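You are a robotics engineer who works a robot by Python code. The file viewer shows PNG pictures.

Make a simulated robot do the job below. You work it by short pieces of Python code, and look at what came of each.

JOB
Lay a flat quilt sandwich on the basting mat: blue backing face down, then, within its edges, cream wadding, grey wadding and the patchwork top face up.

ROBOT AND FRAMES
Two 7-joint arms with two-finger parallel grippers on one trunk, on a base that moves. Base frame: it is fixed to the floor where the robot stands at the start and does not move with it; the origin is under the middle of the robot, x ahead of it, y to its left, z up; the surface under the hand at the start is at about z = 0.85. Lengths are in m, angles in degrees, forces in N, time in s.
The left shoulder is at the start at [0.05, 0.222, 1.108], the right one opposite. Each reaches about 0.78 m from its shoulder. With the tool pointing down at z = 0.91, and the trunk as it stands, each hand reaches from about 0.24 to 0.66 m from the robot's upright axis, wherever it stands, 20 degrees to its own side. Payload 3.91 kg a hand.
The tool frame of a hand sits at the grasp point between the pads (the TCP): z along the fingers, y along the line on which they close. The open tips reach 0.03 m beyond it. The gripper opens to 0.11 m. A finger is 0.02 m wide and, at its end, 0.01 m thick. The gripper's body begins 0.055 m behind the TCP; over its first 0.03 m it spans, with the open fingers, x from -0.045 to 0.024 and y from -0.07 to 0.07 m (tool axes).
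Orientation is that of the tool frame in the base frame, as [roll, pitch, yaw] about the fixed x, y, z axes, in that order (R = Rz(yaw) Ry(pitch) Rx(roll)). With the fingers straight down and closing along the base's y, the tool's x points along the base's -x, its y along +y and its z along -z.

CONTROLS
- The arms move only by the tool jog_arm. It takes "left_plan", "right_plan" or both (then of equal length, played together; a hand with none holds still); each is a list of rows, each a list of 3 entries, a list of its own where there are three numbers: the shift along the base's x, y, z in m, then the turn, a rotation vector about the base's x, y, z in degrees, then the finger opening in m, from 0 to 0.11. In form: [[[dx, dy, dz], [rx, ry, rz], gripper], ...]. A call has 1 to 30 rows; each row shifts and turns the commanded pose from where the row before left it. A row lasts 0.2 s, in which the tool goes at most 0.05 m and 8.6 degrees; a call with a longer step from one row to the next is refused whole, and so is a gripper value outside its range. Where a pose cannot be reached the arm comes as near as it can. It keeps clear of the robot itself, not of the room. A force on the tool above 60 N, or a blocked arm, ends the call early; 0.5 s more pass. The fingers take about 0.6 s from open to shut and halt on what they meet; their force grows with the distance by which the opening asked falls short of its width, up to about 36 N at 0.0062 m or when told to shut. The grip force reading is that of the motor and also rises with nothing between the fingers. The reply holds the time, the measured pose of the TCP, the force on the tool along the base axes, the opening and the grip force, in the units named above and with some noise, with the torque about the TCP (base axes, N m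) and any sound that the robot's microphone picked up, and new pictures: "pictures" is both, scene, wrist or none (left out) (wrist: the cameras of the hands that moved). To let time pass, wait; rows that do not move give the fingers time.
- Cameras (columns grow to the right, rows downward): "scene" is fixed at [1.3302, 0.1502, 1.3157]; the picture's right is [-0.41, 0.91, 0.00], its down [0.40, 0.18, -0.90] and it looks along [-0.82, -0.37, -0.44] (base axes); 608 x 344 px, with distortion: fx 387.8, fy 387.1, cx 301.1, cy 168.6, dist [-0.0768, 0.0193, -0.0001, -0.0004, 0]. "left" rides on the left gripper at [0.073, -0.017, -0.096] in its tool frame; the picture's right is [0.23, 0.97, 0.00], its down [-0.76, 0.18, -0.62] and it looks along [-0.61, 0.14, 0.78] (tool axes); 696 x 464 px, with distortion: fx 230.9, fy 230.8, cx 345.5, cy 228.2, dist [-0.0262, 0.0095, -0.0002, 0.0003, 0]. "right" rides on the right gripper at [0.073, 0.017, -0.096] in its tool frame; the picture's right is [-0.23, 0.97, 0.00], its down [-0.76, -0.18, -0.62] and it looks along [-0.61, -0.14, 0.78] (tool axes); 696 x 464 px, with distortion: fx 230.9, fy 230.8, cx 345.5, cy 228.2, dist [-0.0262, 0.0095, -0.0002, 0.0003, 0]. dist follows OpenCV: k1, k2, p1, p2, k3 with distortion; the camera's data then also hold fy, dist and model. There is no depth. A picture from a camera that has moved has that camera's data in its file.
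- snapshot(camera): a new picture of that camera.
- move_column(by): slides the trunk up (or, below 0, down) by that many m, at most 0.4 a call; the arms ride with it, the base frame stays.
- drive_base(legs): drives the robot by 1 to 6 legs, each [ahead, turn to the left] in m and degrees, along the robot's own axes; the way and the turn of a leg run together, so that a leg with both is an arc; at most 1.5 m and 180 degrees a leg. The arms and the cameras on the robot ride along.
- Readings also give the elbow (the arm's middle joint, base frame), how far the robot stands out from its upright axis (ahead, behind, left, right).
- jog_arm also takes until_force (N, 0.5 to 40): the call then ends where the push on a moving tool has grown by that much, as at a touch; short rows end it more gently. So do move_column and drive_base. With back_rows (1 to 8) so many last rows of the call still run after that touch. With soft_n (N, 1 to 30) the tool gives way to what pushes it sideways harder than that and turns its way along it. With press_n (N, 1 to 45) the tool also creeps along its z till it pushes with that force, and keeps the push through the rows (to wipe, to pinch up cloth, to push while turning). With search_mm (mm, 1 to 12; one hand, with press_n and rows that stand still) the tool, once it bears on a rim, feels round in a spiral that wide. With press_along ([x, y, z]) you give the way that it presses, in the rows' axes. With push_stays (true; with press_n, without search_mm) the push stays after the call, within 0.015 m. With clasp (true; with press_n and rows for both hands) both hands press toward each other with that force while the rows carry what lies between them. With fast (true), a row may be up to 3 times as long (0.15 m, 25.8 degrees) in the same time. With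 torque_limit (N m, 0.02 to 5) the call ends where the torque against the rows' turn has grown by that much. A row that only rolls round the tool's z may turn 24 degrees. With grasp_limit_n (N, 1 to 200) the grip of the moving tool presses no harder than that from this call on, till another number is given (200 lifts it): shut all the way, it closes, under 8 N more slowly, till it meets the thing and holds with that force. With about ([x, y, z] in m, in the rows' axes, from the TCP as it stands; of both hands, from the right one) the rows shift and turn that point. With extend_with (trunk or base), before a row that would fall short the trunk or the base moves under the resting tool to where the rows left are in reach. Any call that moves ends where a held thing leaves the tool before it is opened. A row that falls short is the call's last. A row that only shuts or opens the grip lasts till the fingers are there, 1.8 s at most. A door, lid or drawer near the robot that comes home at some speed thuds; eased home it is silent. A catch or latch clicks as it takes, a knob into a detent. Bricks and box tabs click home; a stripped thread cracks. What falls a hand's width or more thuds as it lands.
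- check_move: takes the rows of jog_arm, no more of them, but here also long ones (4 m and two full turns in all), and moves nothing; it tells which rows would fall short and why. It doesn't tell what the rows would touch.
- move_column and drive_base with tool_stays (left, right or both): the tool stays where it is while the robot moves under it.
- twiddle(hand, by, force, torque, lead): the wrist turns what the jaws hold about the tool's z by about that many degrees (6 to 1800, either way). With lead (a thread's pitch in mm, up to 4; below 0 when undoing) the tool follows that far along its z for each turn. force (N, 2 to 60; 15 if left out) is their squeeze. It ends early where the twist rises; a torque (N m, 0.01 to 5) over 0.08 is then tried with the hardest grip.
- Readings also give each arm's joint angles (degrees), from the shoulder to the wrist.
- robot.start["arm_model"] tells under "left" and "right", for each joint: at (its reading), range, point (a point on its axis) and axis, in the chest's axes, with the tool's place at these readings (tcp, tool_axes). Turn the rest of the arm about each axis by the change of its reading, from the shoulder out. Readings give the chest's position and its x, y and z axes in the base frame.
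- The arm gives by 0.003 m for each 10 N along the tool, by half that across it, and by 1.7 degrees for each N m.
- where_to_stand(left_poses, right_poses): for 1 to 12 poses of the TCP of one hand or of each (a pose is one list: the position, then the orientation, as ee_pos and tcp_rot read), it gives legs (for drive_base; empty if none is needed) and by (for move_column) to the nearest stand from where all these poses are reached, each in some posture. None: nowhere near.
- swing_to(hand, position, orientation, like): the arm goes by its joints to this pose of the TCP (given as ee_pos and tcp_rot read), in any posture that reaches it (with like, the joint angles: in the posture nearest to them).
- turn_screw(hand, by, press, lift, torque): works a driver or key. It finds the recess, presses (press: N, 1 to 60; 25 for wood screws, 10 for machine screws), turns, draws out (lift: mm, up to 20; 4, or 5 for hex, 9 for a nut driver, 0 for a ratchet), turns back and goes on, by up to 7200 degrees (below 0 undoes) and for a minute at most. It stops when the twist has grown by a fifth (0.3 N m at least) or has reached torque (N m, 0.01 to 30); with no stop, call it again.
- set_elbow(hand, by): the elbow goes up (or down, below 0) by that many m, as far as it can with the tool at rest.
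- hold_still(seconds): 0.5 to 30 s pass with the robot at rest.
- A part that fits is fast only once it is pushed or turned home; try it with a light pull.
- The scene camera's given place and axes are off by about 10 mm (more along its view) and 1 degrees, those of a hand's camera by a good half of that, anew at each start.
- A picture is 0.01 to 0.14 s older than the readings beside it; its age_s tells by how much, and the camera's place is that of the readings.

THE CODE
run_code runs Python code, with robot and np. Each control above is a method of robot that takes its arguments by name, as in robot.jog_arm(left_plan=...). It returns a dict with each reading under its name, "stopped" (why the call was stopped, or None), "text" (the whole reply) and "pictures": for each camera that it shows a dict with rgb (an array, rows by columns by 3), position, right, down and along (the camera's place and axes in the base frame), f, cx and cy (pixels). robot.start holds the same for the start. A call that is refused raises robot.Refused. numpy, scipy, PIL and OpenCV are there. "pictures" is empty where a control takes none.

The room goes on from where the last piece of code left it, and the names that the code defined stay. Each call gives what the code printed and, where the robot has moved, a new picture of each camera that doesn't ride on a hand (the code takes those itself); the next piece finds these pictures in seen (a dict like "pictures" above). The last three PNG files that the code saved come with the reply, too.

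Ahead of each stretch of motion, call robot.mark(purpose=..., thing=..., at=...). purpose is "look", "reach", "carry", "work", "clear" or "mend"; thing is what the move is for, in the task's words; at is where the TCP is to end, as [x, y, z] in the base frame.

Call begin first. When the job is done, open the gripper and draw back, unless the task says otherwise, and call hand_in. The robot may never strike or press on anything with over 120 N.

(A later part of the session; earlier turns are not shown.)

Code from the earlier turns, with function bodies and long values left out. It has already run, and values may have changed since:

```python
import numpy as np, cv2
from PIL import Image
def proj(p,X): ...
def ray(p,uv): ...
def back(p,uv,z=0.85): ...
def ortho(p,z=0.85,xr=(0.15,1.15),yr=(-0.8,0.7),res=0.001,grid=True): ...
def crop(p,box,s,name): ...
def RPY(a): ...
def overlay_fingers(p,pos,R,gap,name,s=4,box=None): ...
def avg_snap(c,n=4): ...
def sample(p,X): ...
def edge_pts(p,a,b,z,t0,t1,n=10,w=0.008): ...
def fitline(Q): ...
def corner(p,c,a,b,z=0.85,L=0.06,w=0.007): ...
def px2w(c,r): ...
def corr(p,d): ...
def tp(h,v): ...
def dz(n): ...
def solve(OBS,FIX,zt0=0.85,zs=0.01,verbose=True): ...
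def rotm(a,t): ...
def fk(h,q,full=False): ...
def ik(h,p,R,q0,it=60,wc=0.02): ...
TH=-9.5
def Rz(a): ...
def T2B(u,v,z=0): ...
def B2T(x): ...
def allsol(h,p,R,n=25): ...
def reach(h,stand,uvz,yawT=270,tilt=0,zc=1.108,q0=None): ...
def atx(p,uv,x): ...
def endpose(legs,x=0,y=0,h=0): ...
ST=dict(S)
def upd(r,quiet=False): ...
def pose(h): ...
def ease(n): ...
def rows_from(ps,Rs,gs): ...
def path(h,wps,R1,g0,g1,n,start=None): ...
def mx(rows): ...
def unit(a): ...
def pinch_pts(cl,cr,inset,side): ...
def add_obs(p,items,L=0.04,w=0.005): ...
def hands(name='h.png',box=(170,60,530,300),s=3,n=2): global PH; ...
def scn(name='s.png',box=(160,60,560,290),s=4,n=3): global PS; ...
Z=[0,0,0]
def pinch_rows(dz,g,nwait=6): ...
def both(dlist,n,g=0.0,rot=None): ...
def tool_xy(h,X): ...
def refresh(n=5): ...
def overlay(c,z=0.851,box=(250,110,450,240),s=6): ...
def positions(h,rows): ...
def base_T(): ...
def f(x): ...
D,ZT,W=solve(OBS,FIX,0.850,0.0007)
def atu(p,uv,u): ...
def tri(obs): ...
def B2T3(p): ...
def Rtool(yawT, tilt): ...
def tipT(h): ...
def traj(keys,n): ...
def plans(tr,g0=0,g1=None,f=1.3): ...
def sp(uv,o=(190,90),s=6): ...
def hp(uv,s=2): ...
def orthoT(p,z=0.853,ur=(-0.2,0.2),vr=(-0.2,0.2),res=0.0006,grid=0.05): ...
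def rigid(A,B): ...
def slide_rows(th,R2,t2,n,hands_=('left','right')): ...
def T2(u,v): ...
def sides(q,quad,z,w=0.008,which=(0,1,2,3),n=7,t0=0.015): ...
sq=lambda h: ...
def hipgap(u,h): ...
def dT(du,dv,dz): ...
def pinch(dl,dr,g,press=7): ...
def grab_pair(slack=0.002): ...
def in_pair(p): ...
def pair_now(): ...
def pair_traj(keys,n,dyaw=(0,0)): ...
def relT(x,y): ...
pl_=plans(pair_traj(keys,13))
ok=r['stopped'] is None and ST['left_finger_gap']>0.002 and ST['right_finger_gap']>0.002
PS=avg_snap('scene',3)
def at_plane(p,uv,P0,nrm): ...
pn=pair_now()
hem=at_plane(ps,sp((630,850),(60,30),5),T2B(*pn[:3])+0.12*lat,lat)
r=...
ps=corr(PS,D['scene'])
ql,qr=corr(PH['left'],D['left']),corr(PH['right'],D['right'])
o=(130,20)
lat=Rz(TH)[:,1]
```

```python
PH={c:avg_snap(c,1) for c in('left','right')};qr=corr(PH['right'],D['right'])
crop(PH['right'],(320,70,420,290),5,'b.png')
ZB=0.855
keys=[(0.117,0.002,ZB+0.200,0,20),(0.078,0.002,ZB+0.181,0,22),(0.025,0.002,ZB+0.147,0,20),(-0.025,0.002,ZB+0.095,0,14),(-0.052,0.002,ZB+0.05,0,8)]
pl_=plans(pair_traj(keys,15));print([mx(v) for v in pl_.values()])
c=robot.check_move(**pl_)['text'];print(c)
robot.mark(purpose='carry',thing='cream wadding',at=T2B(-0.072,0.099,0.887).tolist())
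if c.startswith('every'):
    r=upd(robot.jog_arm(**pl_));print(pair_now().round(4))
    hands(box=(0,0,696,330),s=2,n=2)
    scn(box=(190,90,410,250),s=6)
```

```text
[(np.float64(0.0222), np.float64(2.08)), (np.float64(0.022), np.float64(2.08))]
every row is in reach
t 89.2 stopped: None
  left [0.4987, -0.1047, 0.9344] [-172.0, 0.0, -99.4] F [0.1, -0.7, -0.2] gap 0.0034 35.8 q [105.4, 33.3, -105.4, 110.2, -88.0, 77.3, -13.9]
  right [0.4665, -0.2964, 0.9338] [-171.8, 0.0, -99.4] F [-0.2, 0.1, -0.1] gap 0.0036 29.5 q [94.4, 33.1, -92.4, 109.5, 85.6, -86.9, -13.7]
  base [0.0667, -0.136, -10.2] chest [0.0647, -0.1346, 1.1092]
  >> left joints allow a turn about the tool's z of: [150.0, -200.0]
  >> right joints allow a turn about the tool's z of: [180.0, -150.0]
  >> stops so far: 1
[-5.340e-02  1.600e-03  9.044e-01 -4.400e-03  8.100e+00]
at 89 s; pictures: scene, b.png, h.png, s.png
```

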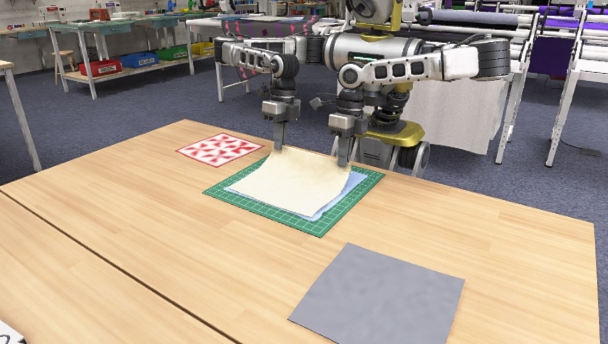

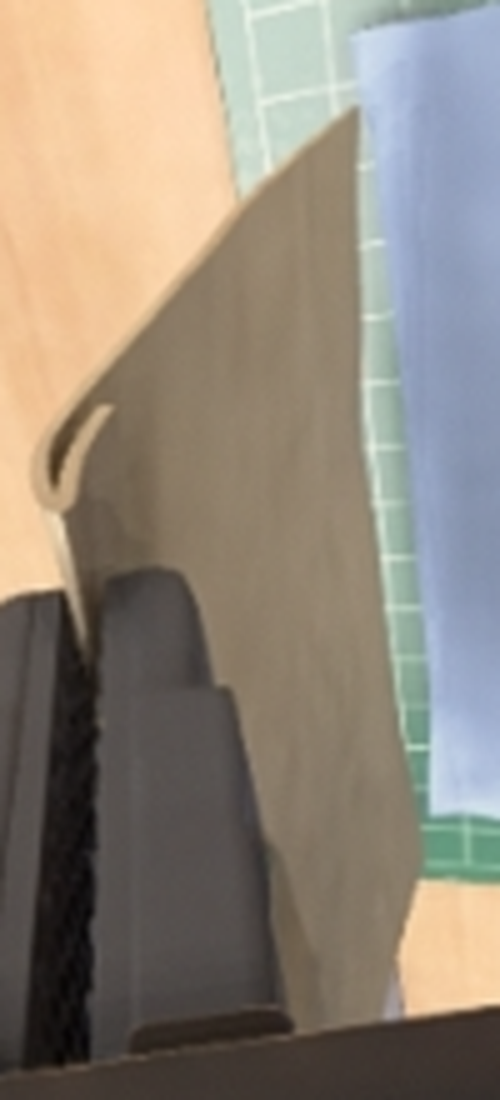

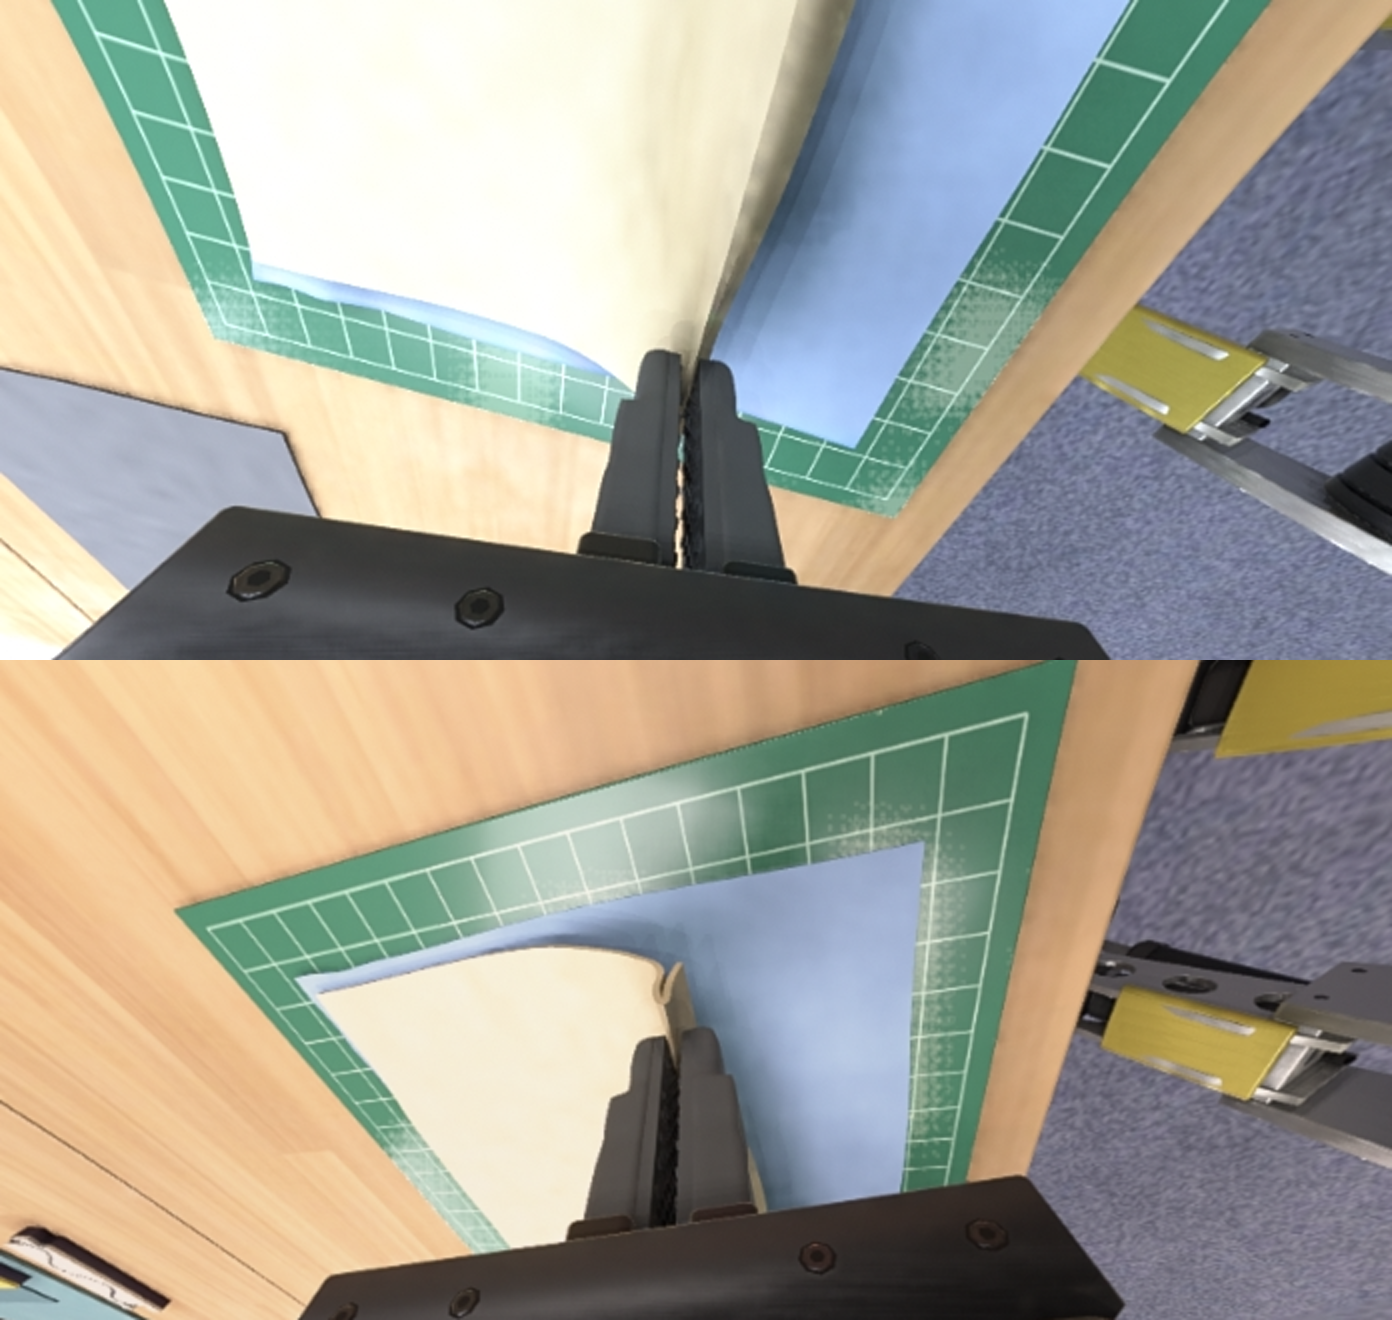

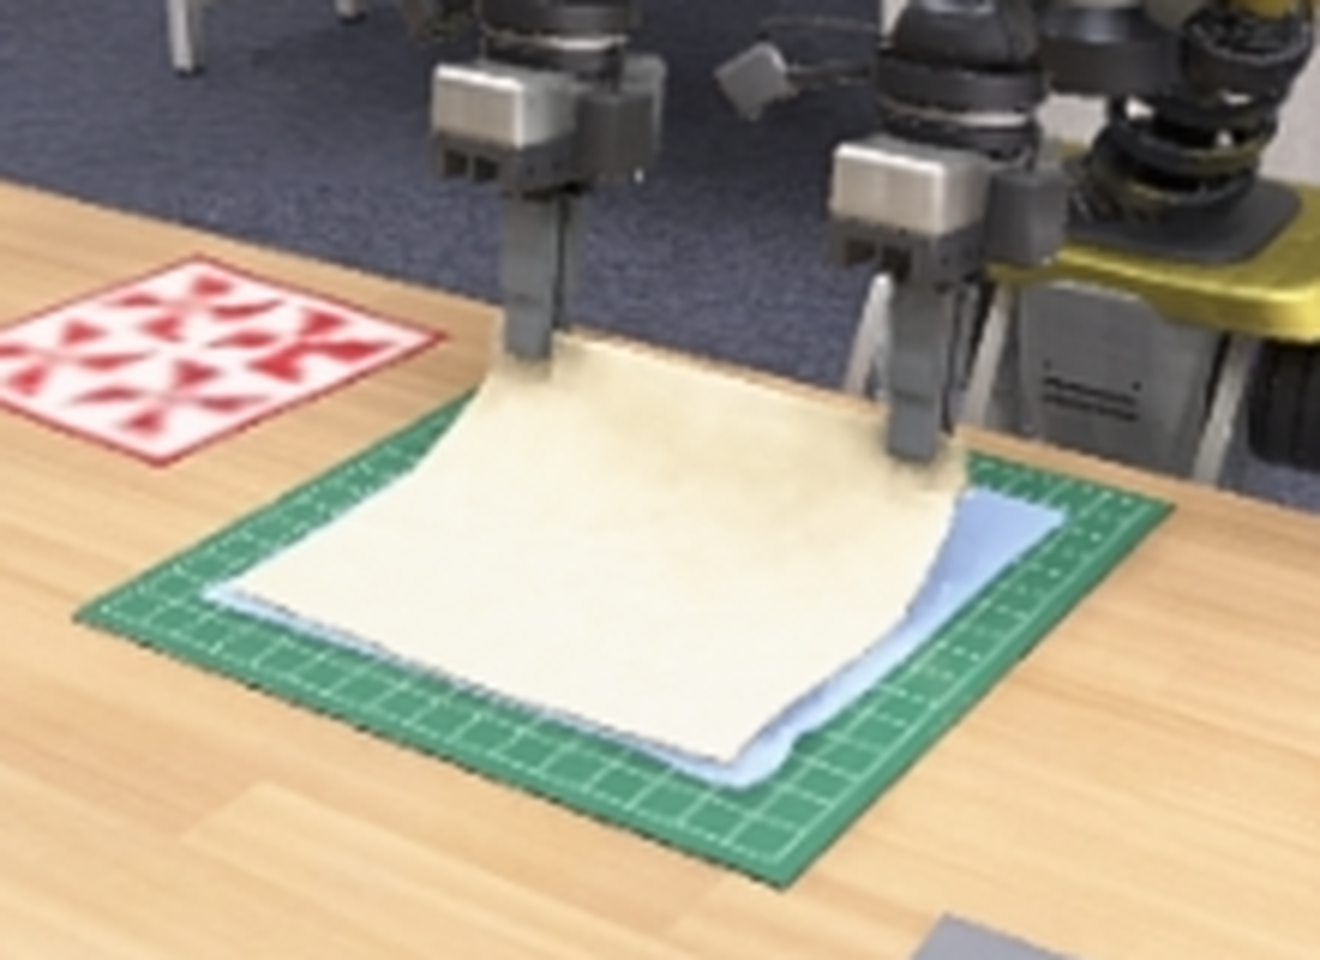

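```python
ps=corr(PS,D['scene']);ql,qr=corr(PH['left'],D['left']),corr(PH['right'],D['right'])
Image.fromarray(np.hstack([orthoT(q,0.856,ur=(-0.18,0.18),vr=(-0.18,0.18),res=0.0007) for q in(ql,qr,ps)])).save('a.png')
print('FL',B2T3(tri([(ql,hp((252,262))),(ps,sp((733,759)))])).round(4),B2T(back(ql,[hp((252,262))],0.858)[0]).round(4))
print('FR',B2T3(tri([(qr,hp((317,334))),(ps,sp((228,590)))])).round(4),B2T(back(qr,[hp((317,334))],0.858)[0]).round(4))
print('back FL',B2T(back(ql,[hp((254,279))],0.855)[0]).round(4),'FR',B2T(back(qr,[hp((297,315))],0.856)[0]).round(4))
print('back NL',B2T(back(ql,[hp((854,449))],0.854)[0]).round(4),'NR',B2T(back(qr,[hp((923,181))],0.854)[0]).round(4))
```

```text
FL [0.1249 0.1208 0.8605] [0.1277 0.122 ]
FR [ 0.125  -0.123   0.8555] [ 0.1221 -0.1238]
back FL [0.1329 0.1311] FR [ 0.1273 -0.1331]
back NL [-0.1301  0.1367] NR [-0.1338 -0.1329]
at 89 s; pictures: a.png
```

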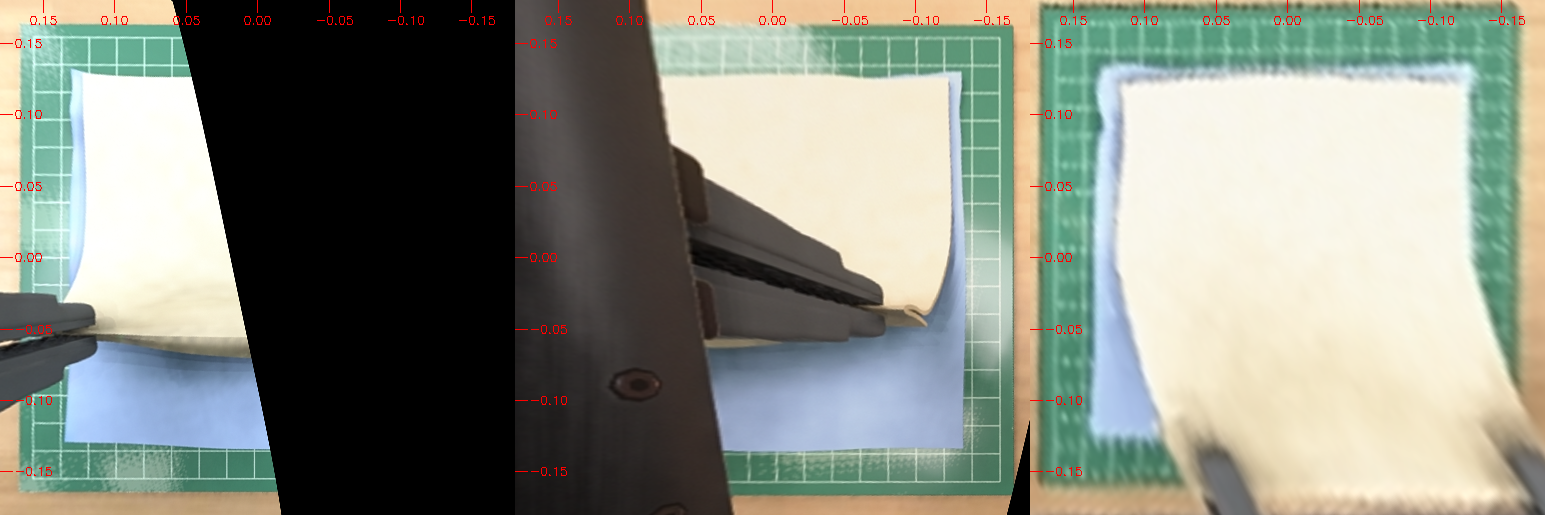

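```python
keys=[(-0.066,0.002,ZB+0.032,0,3),(-0.072,0.002,ZB+0.020,0,-1),(-0.0725,0.002,ZB+0.006,0,0)]
r=upd(robot.jog_arm(**plans(pair_traj(keys,6))));print(pair_now().round(4))
hands(box=(0,0,696,330),s=2,n=2)
scn(box=(190,90,410,250),s=6)
crop(PH['right'],(290,130,420,230),8,'b.png')
```

```text
t 90.8 stopped: None
  left [0.4842, -0.1028, 0.8907] [180.0, 0.1, -99.6] F [0.8, -0.5, 0.8] gap 0.0035 36.5 q [99.6, 32.2, -106.9, 107.3, -85.5, 76.5, -16.6]
  right [0.4542, -0.2939, 0.8928] [179.7, 0.1, -99.4] F [-0.1, 0.5, 0.2] gap 0.0036 29.7 q [88.9, 32.2, -93.8, 106.2, 88.3, -86.0, -16.2]
  base [0.0667, -0.136, -10.2] chest [0.0647, -0.1347, 1.1092]
  >> left joints allow a turn about the tool's z of: [150.0, -190.0]
  >> right joints allow a turn about the tool's z of: [180.0, -150.0]
  >> stops so far: 1
[-0.0713  0.0016  0.8618  0.5316 -0.1491]
at 91 s; pictures: scene, h.png, s.png, b.png
```

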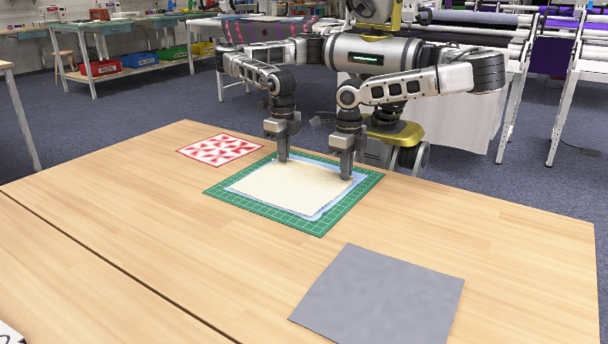

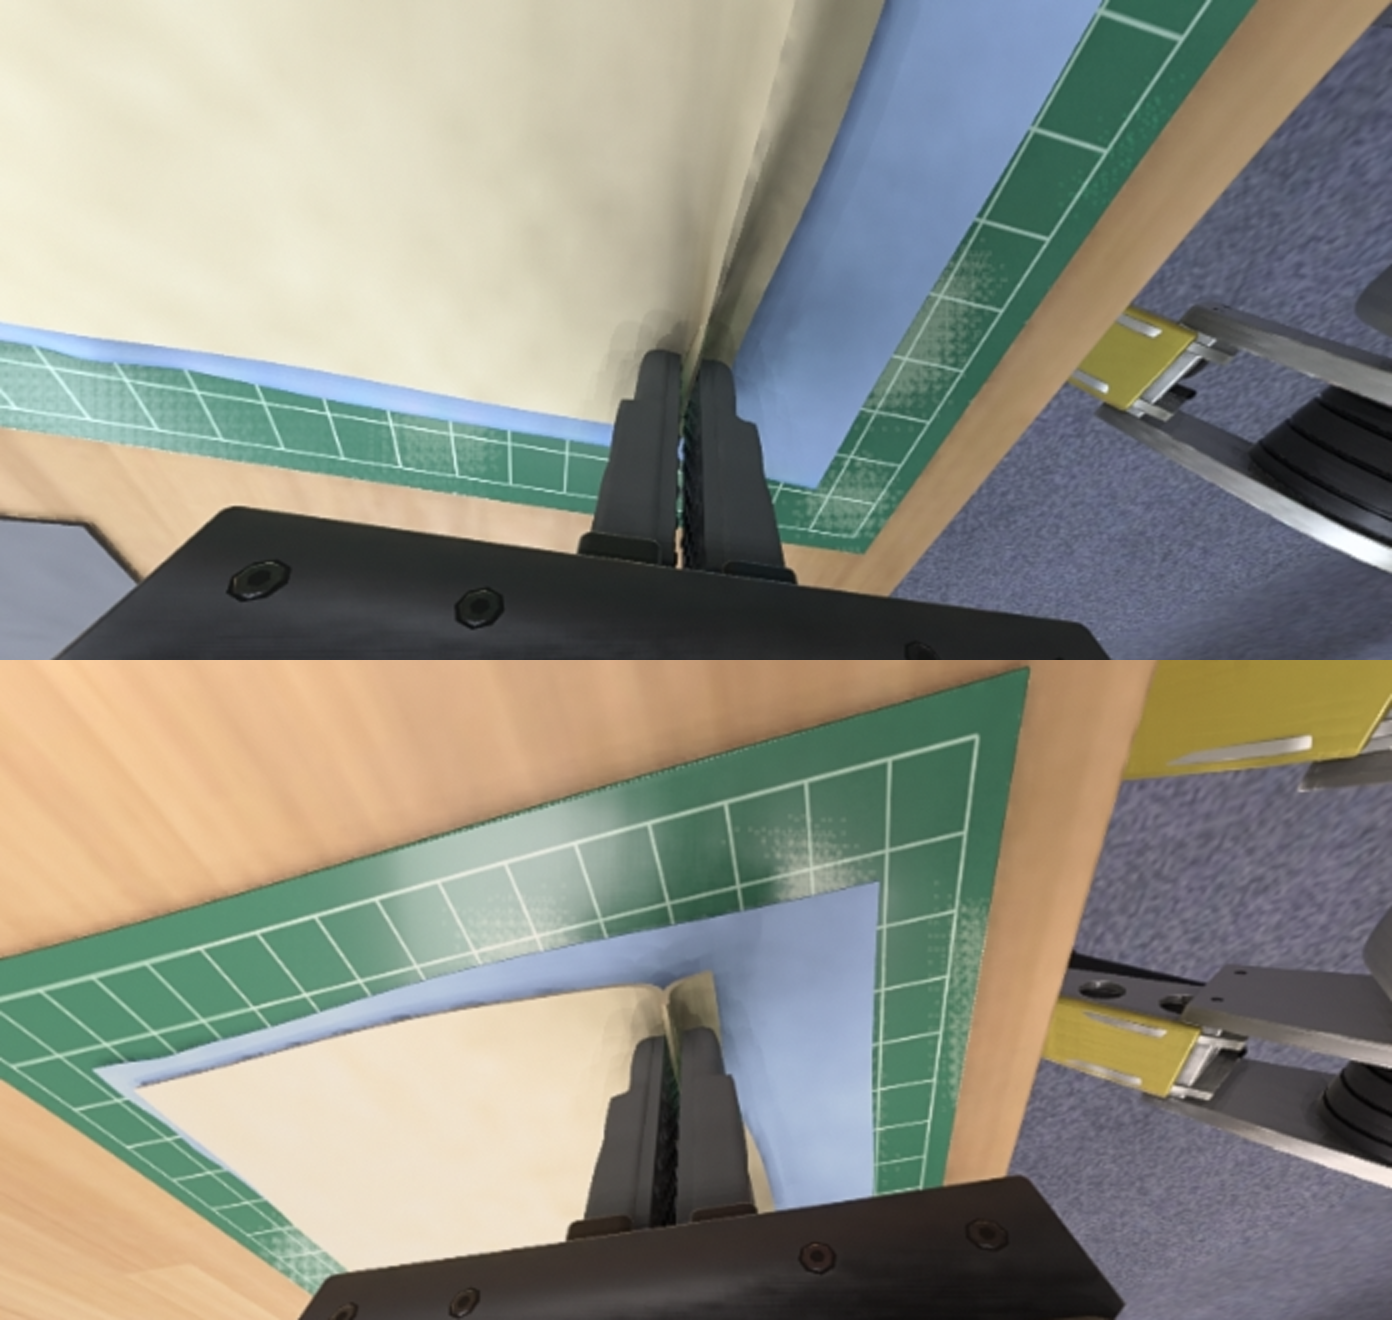

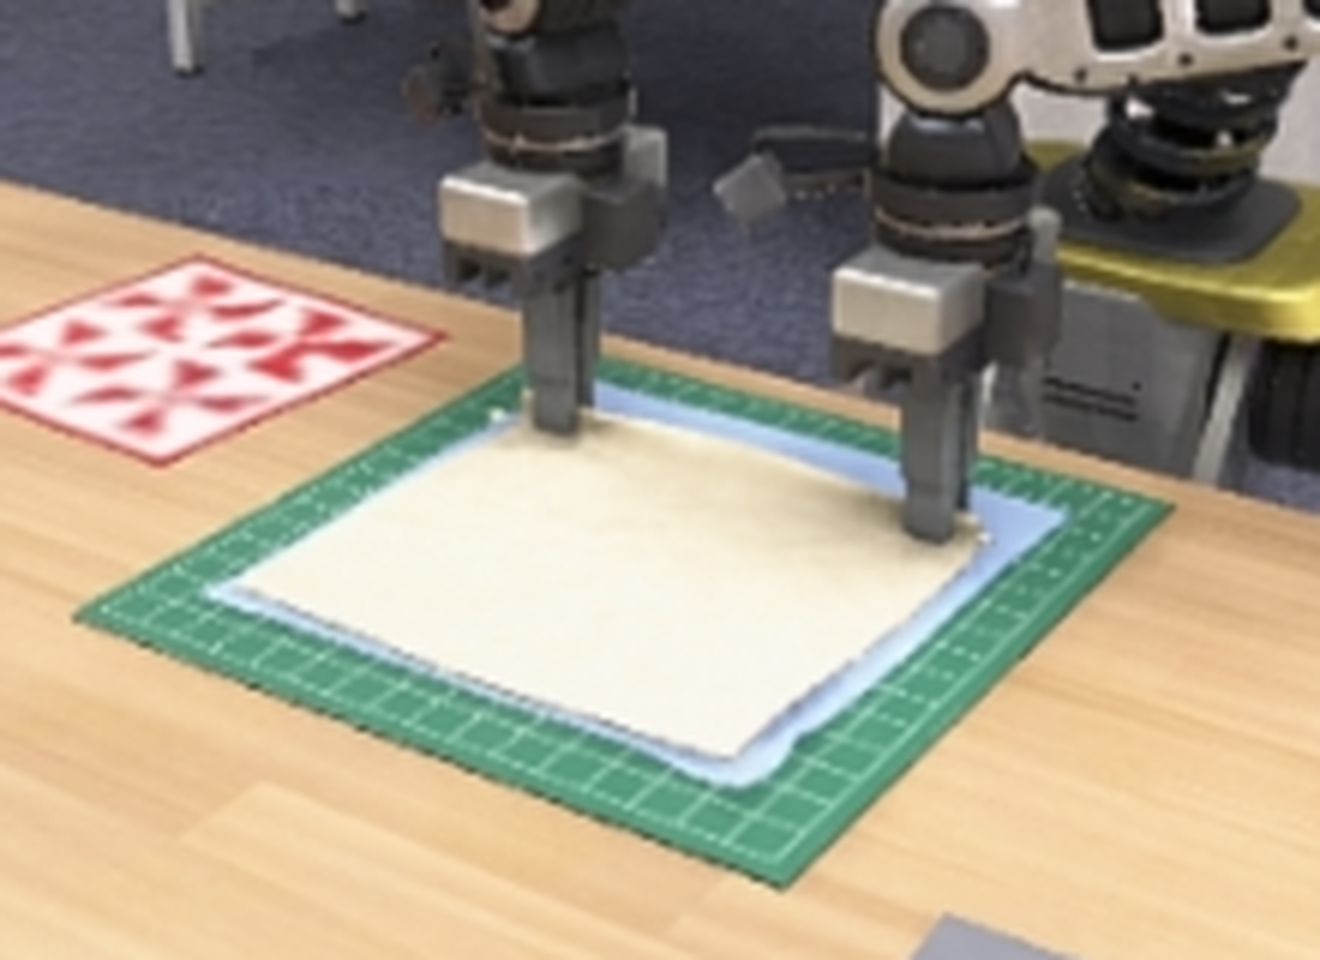

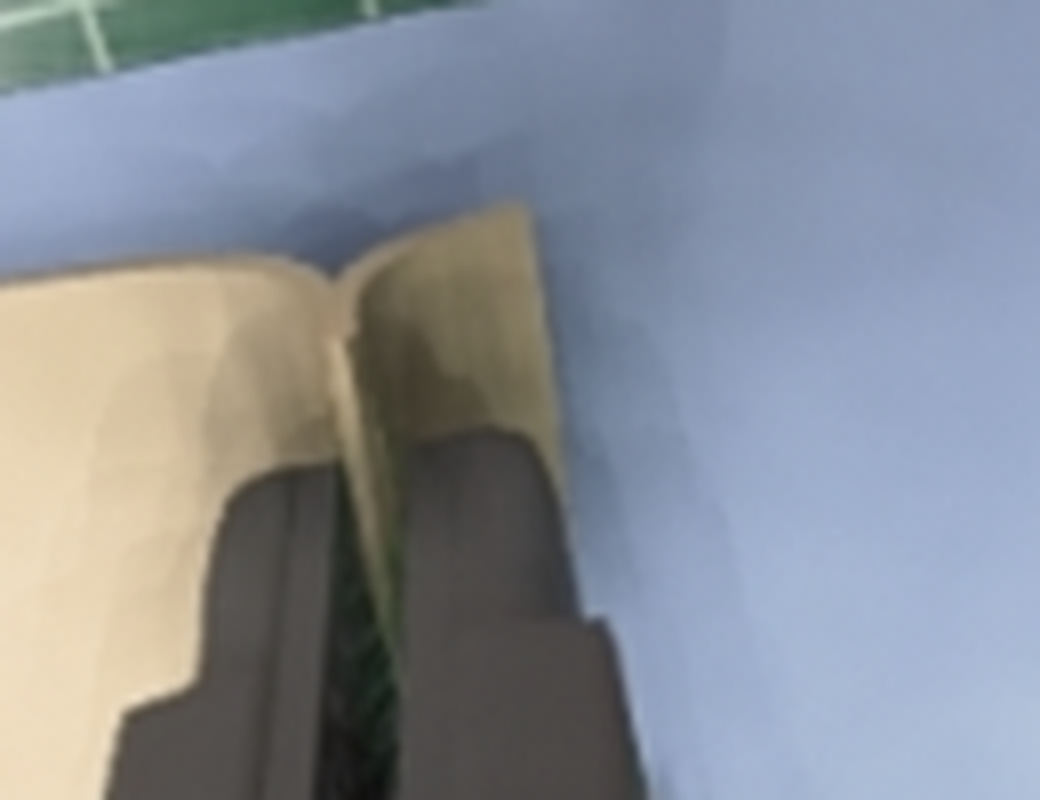

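```python
def spread(g0,g1,n,dz,extra=0.0,press=3,psi=0):
    st=(g1-g0)/n;d=(Rz(TH+psi)@np.array([-(st/2+extra/n),0,0])).round(5).tolist()
    mk=lambda z:[[[0,0,z],Z,0.0]]+[[Z,Z,0.0]]*2+[[d,Z,float(round(g0+st*(i+1),4))] for i in range(n)]+[[Z,Z,g1]]
    return upd(robot.jog_arm(left_plan=mk(dz[0]),right_plan=mk(dz[1]),press_n=press))
robot.mark(purpose='work',thing='cream wadding',at=T2B(-0.09,0.099,0.887).tolist())
r=spread(0.0035,0.039,7,(-0.003,-0.004),0.001)
print([tipT(h).round(4) for h in('left','right')])
hands(box=(0,0,696,330),s=2,n=2)
scn(box=(190,90,410,250),s=6)
```

```text
t 93.3 stopped: None
  left [0.467, -0.0993, 0.8867] [-179.7, 0.0, -99.3] F [0.8, -0.3, 3.4] gap 0.0384 0.0 q [99.5, 33.3, -107.3, 111.9, -87.4, 75.8, -12.5]
  right [0.4351, -0.291, 0.8868] [-179.9, 0.0, -99.6] F [1.2, 0.1, 3.1] gap 0.0389 0.1 q [88.2, 33.4, -94.2, 110.9, 86.7, -85.7, -12.3]
  base [0.0667, -0.136, -10.2] chest [0.0646, -0.1346, 1.1092]
  >> left joints allow a turn about the tool's z of: [160.0, -180.0]
  >> right joints allow a turn about the tool's z of: [180.0, -160.0]
  >> stops so far: 1
[array([-0.0896,  0.0988,  0.8567]), array([-0.0895, -0.0955,  0.8568])]
at 93 s; pictures: scene, h.png, s.png
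```

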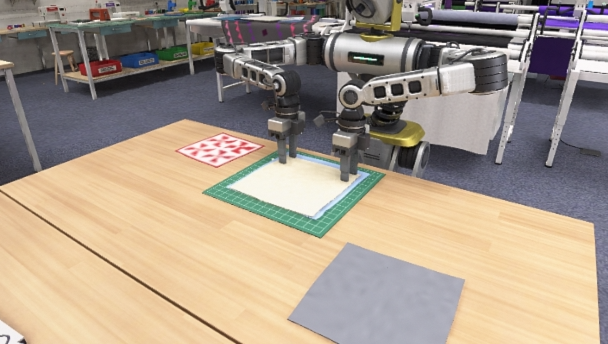

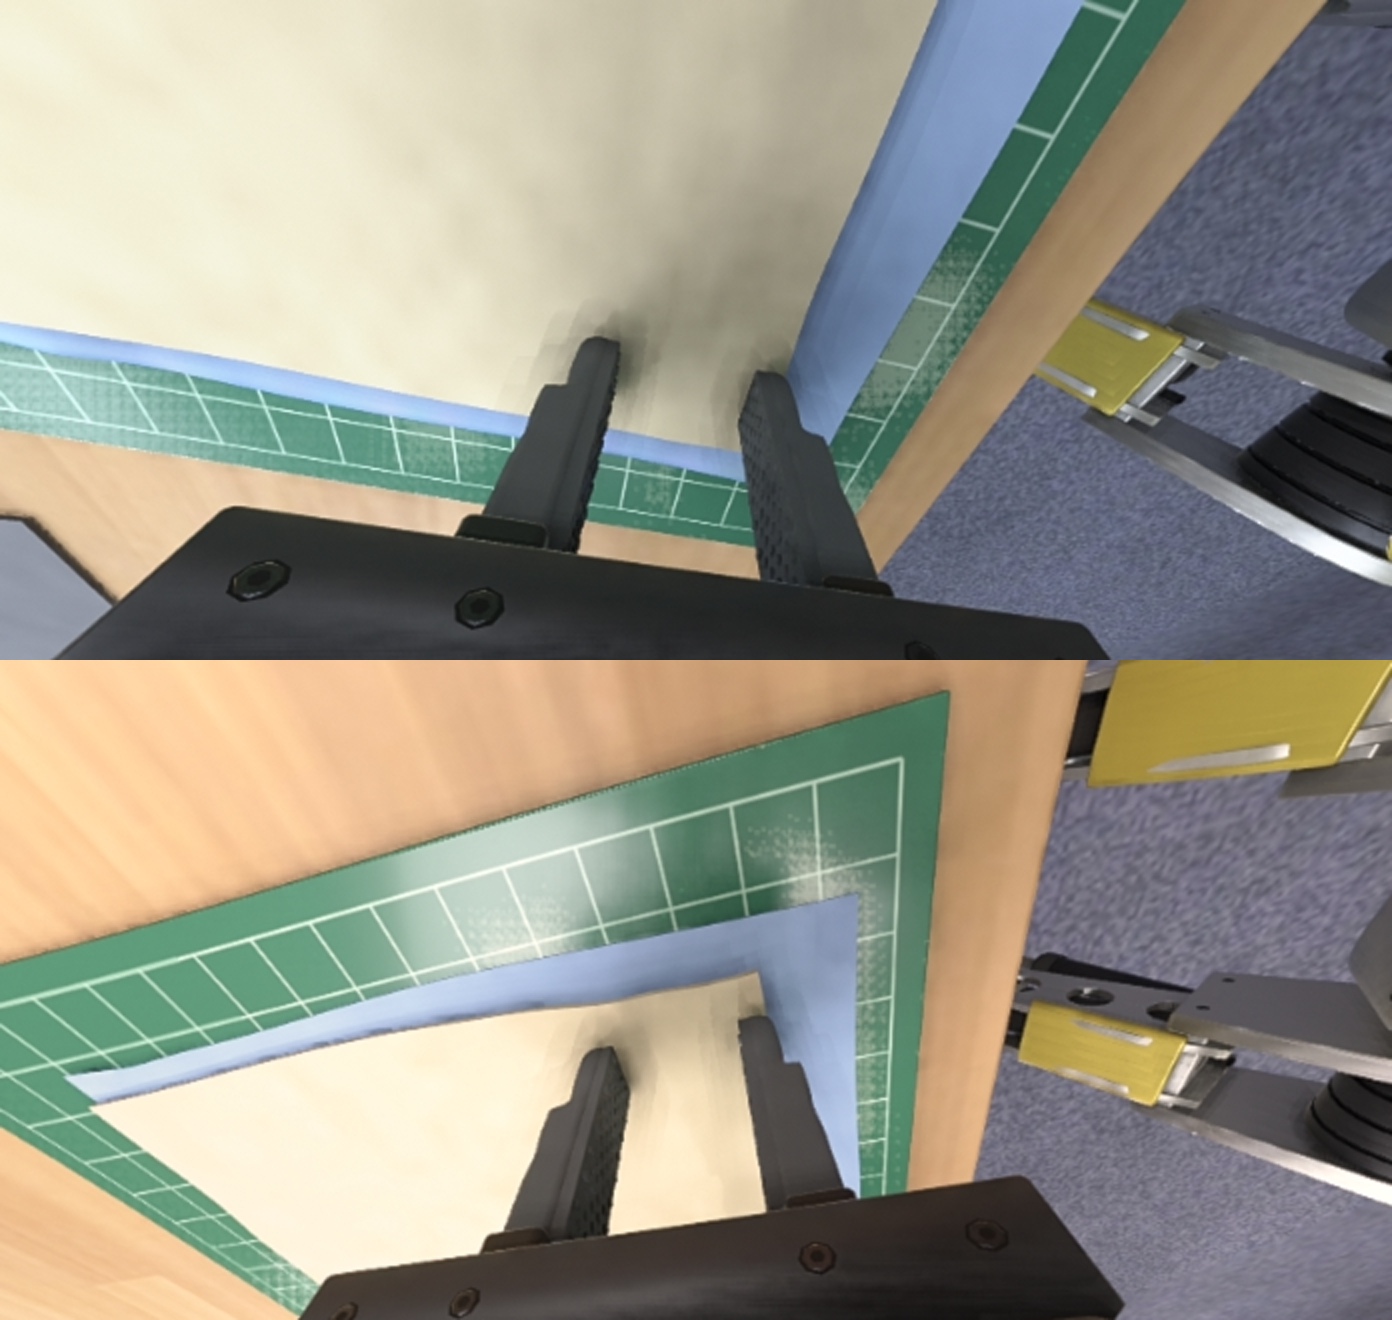

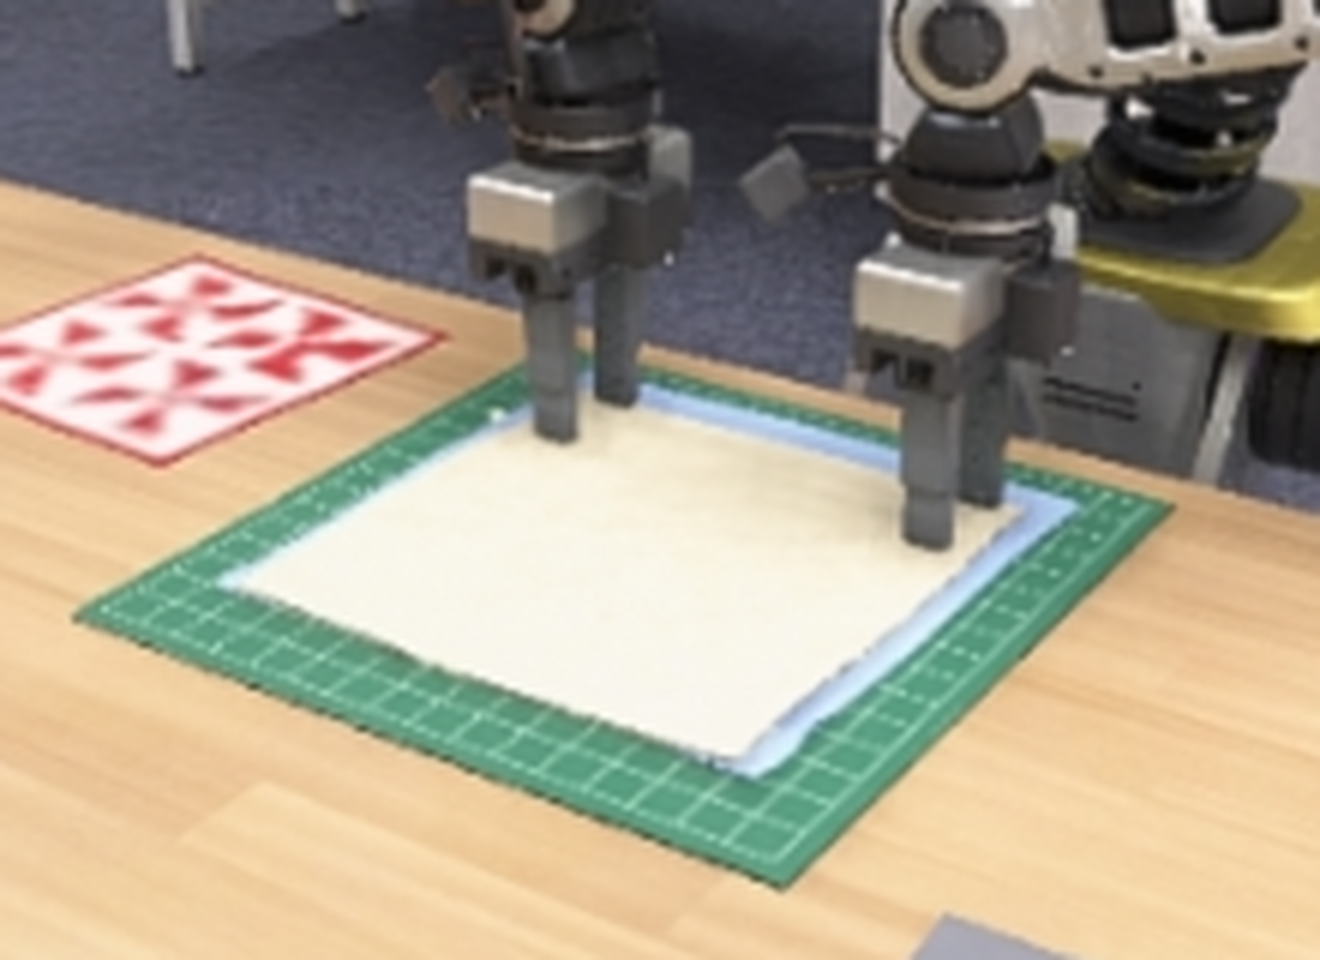

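```python
ps=corr(PS,D['scene']);ql,qr=corr(PH['left'],D['left']),corr(PH['right'],D['right'])
Image.fromarray(np.hstack([orthoT(q,0.855,ur=(-0.18,0.18),vr=(-0.18,0.18),res=0.0007) for q in(ql,qr,ps)])).save('a.png')
print('cream FR',B2T(back(qr,[hp((90,447))],0.857)[0]).round(4),'NR',B2T(back(qr,[hp((757,313))],0.857)[0]).round(4))
print('back FR',B2T(back(qr,[hp((66,417))],0.856)[0]).round(4),'NR',B2T(back(qr,[hp((857,233))],0.854)[0]).round(4))
print('left: cream near',[B2T(x).round(4) for x in back(ql,[hp((935,5)),hp((795,360))],0.857)],'back near',[B2T(x).round(4) for x in back(ql,[hp((1085,5)),hp((832,445))],0.854)])
print('left: cream side',[B2T(x).round(4) for x in back(ql,[hp((5,323)),hp((520,412)),hp((740,453))],0.857)],'back side',[B2T(x).round(4) for x in back(ql,[hp((5,343)),hp((510,437)),hp((740,481))],0.854)])
print('scene FL cream',B2T(back(ps,[sp((733,757))],0.858)[0]).round(4),'back',B2T(back(ps,[sp((757,776))],0.856)[0]).round(4))
```

```text
cream FR [ 0.1196 -0.1243] NR [-0.1169 -0.119 ]
back FR [ 0.1158 -0.1358] NR [-0.1459 -0.1335]
left: cream near [array([-0.118 ,  0.0099]), array([-0.1185,  0.0845])] back near [array([-0.1469,  0.0031]), array([-0.1426,  0.1123])]
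left: cream side [array([0.0936, 0.1214]), array([-0.0424,  0.1197]), array([-0.1128,  0.1201])] back side [array([0.1022, 0.1307]), array([-0.0383,  0.1327]), array([-0.1174,  0.1344])]
scene FL cream [0.1204 0.1182] back [0.1236 0.1303]
at 93 s; pictures: a.png
```

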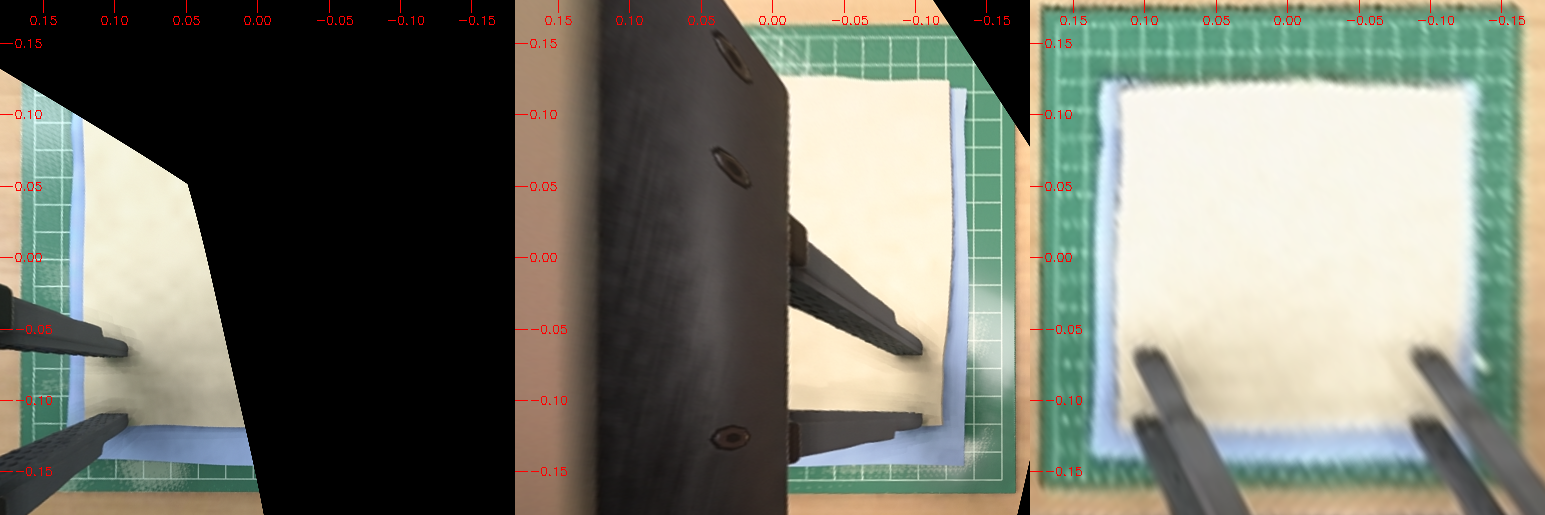

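```python
robot.mark(purpose='mend',thing='cream wadding',at=T2B(-0.1,-0.02,0.887).tolist())
keys={'left':[(-0.09,0.098,0.872,270,0),(-0.087,0.04,0.882,270,0),(-0.085,-0.015,0.872,270,0),(-0.085,-0.02,0.863,270,0)],
      'right':[(-0.088,-0.096,0.872,270,0),(-0.015,-0.12,0.885,270,0),(0.05,-0.136,0.874,270,0),(0.055,-0.137,0.863,270,0)]}
tr=traj(keys,10);pl_=plans({'left':tr['left']},0.039);pl_.update(plans({'right':tr['right']},0.039,0.075))
pl_['right_plan'][0][2]=0.039;pl_['right_plan'][1][2]=0.039
c=robot.check_move(**pl_)['text'];print(c)
if c.startswith('every'):
    r=upd(robot.jog_arm(**pl_));print([tipT(h).round(4) for h in('left','right')])
    hands(box=(0,0,696,330),s=2,n=2)
    Image.fromarray(overlay('right',0.854,box=(230,110,480,260),s=5)).save('a.png')
```

```text
every row is in reach
t 95.8 stopped: None
  left [0.4515, -0.2177, 0.8913] [179.8, 0.2, -99.8] F [-0.1, -0.2, -0.2] gap 0.0386 0.0 q [96.5, 10.9, -103.5, 95.7, -84.4, 77.3, -6.7]
  right [0.5701, -0.3556, 0.8913] [179.7, -0.1, -99.6] F [-0.2, -0.5, -0.3] gap 0.0751 0.1 q [87.1, 25.5, -91.5, 72.9, 88.4, -86.8, -42.5]
  base [0.0667, -0.136, -10.2] chest [0.0651, -0.1348, 1.1147]
  >> left joints allow a turn about the tool's z of: [160.0, -180.0]
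  >> right joints allow a turn about the tool's z of: [210.0, -130.0]
  >> stops so far: 1
[array([-0.0856, -0.0204,  0.8613]), array([ 0.0541, -0.137 ,  0.8613])]
at 96 s; pictures: scene, h.png, a.png
```

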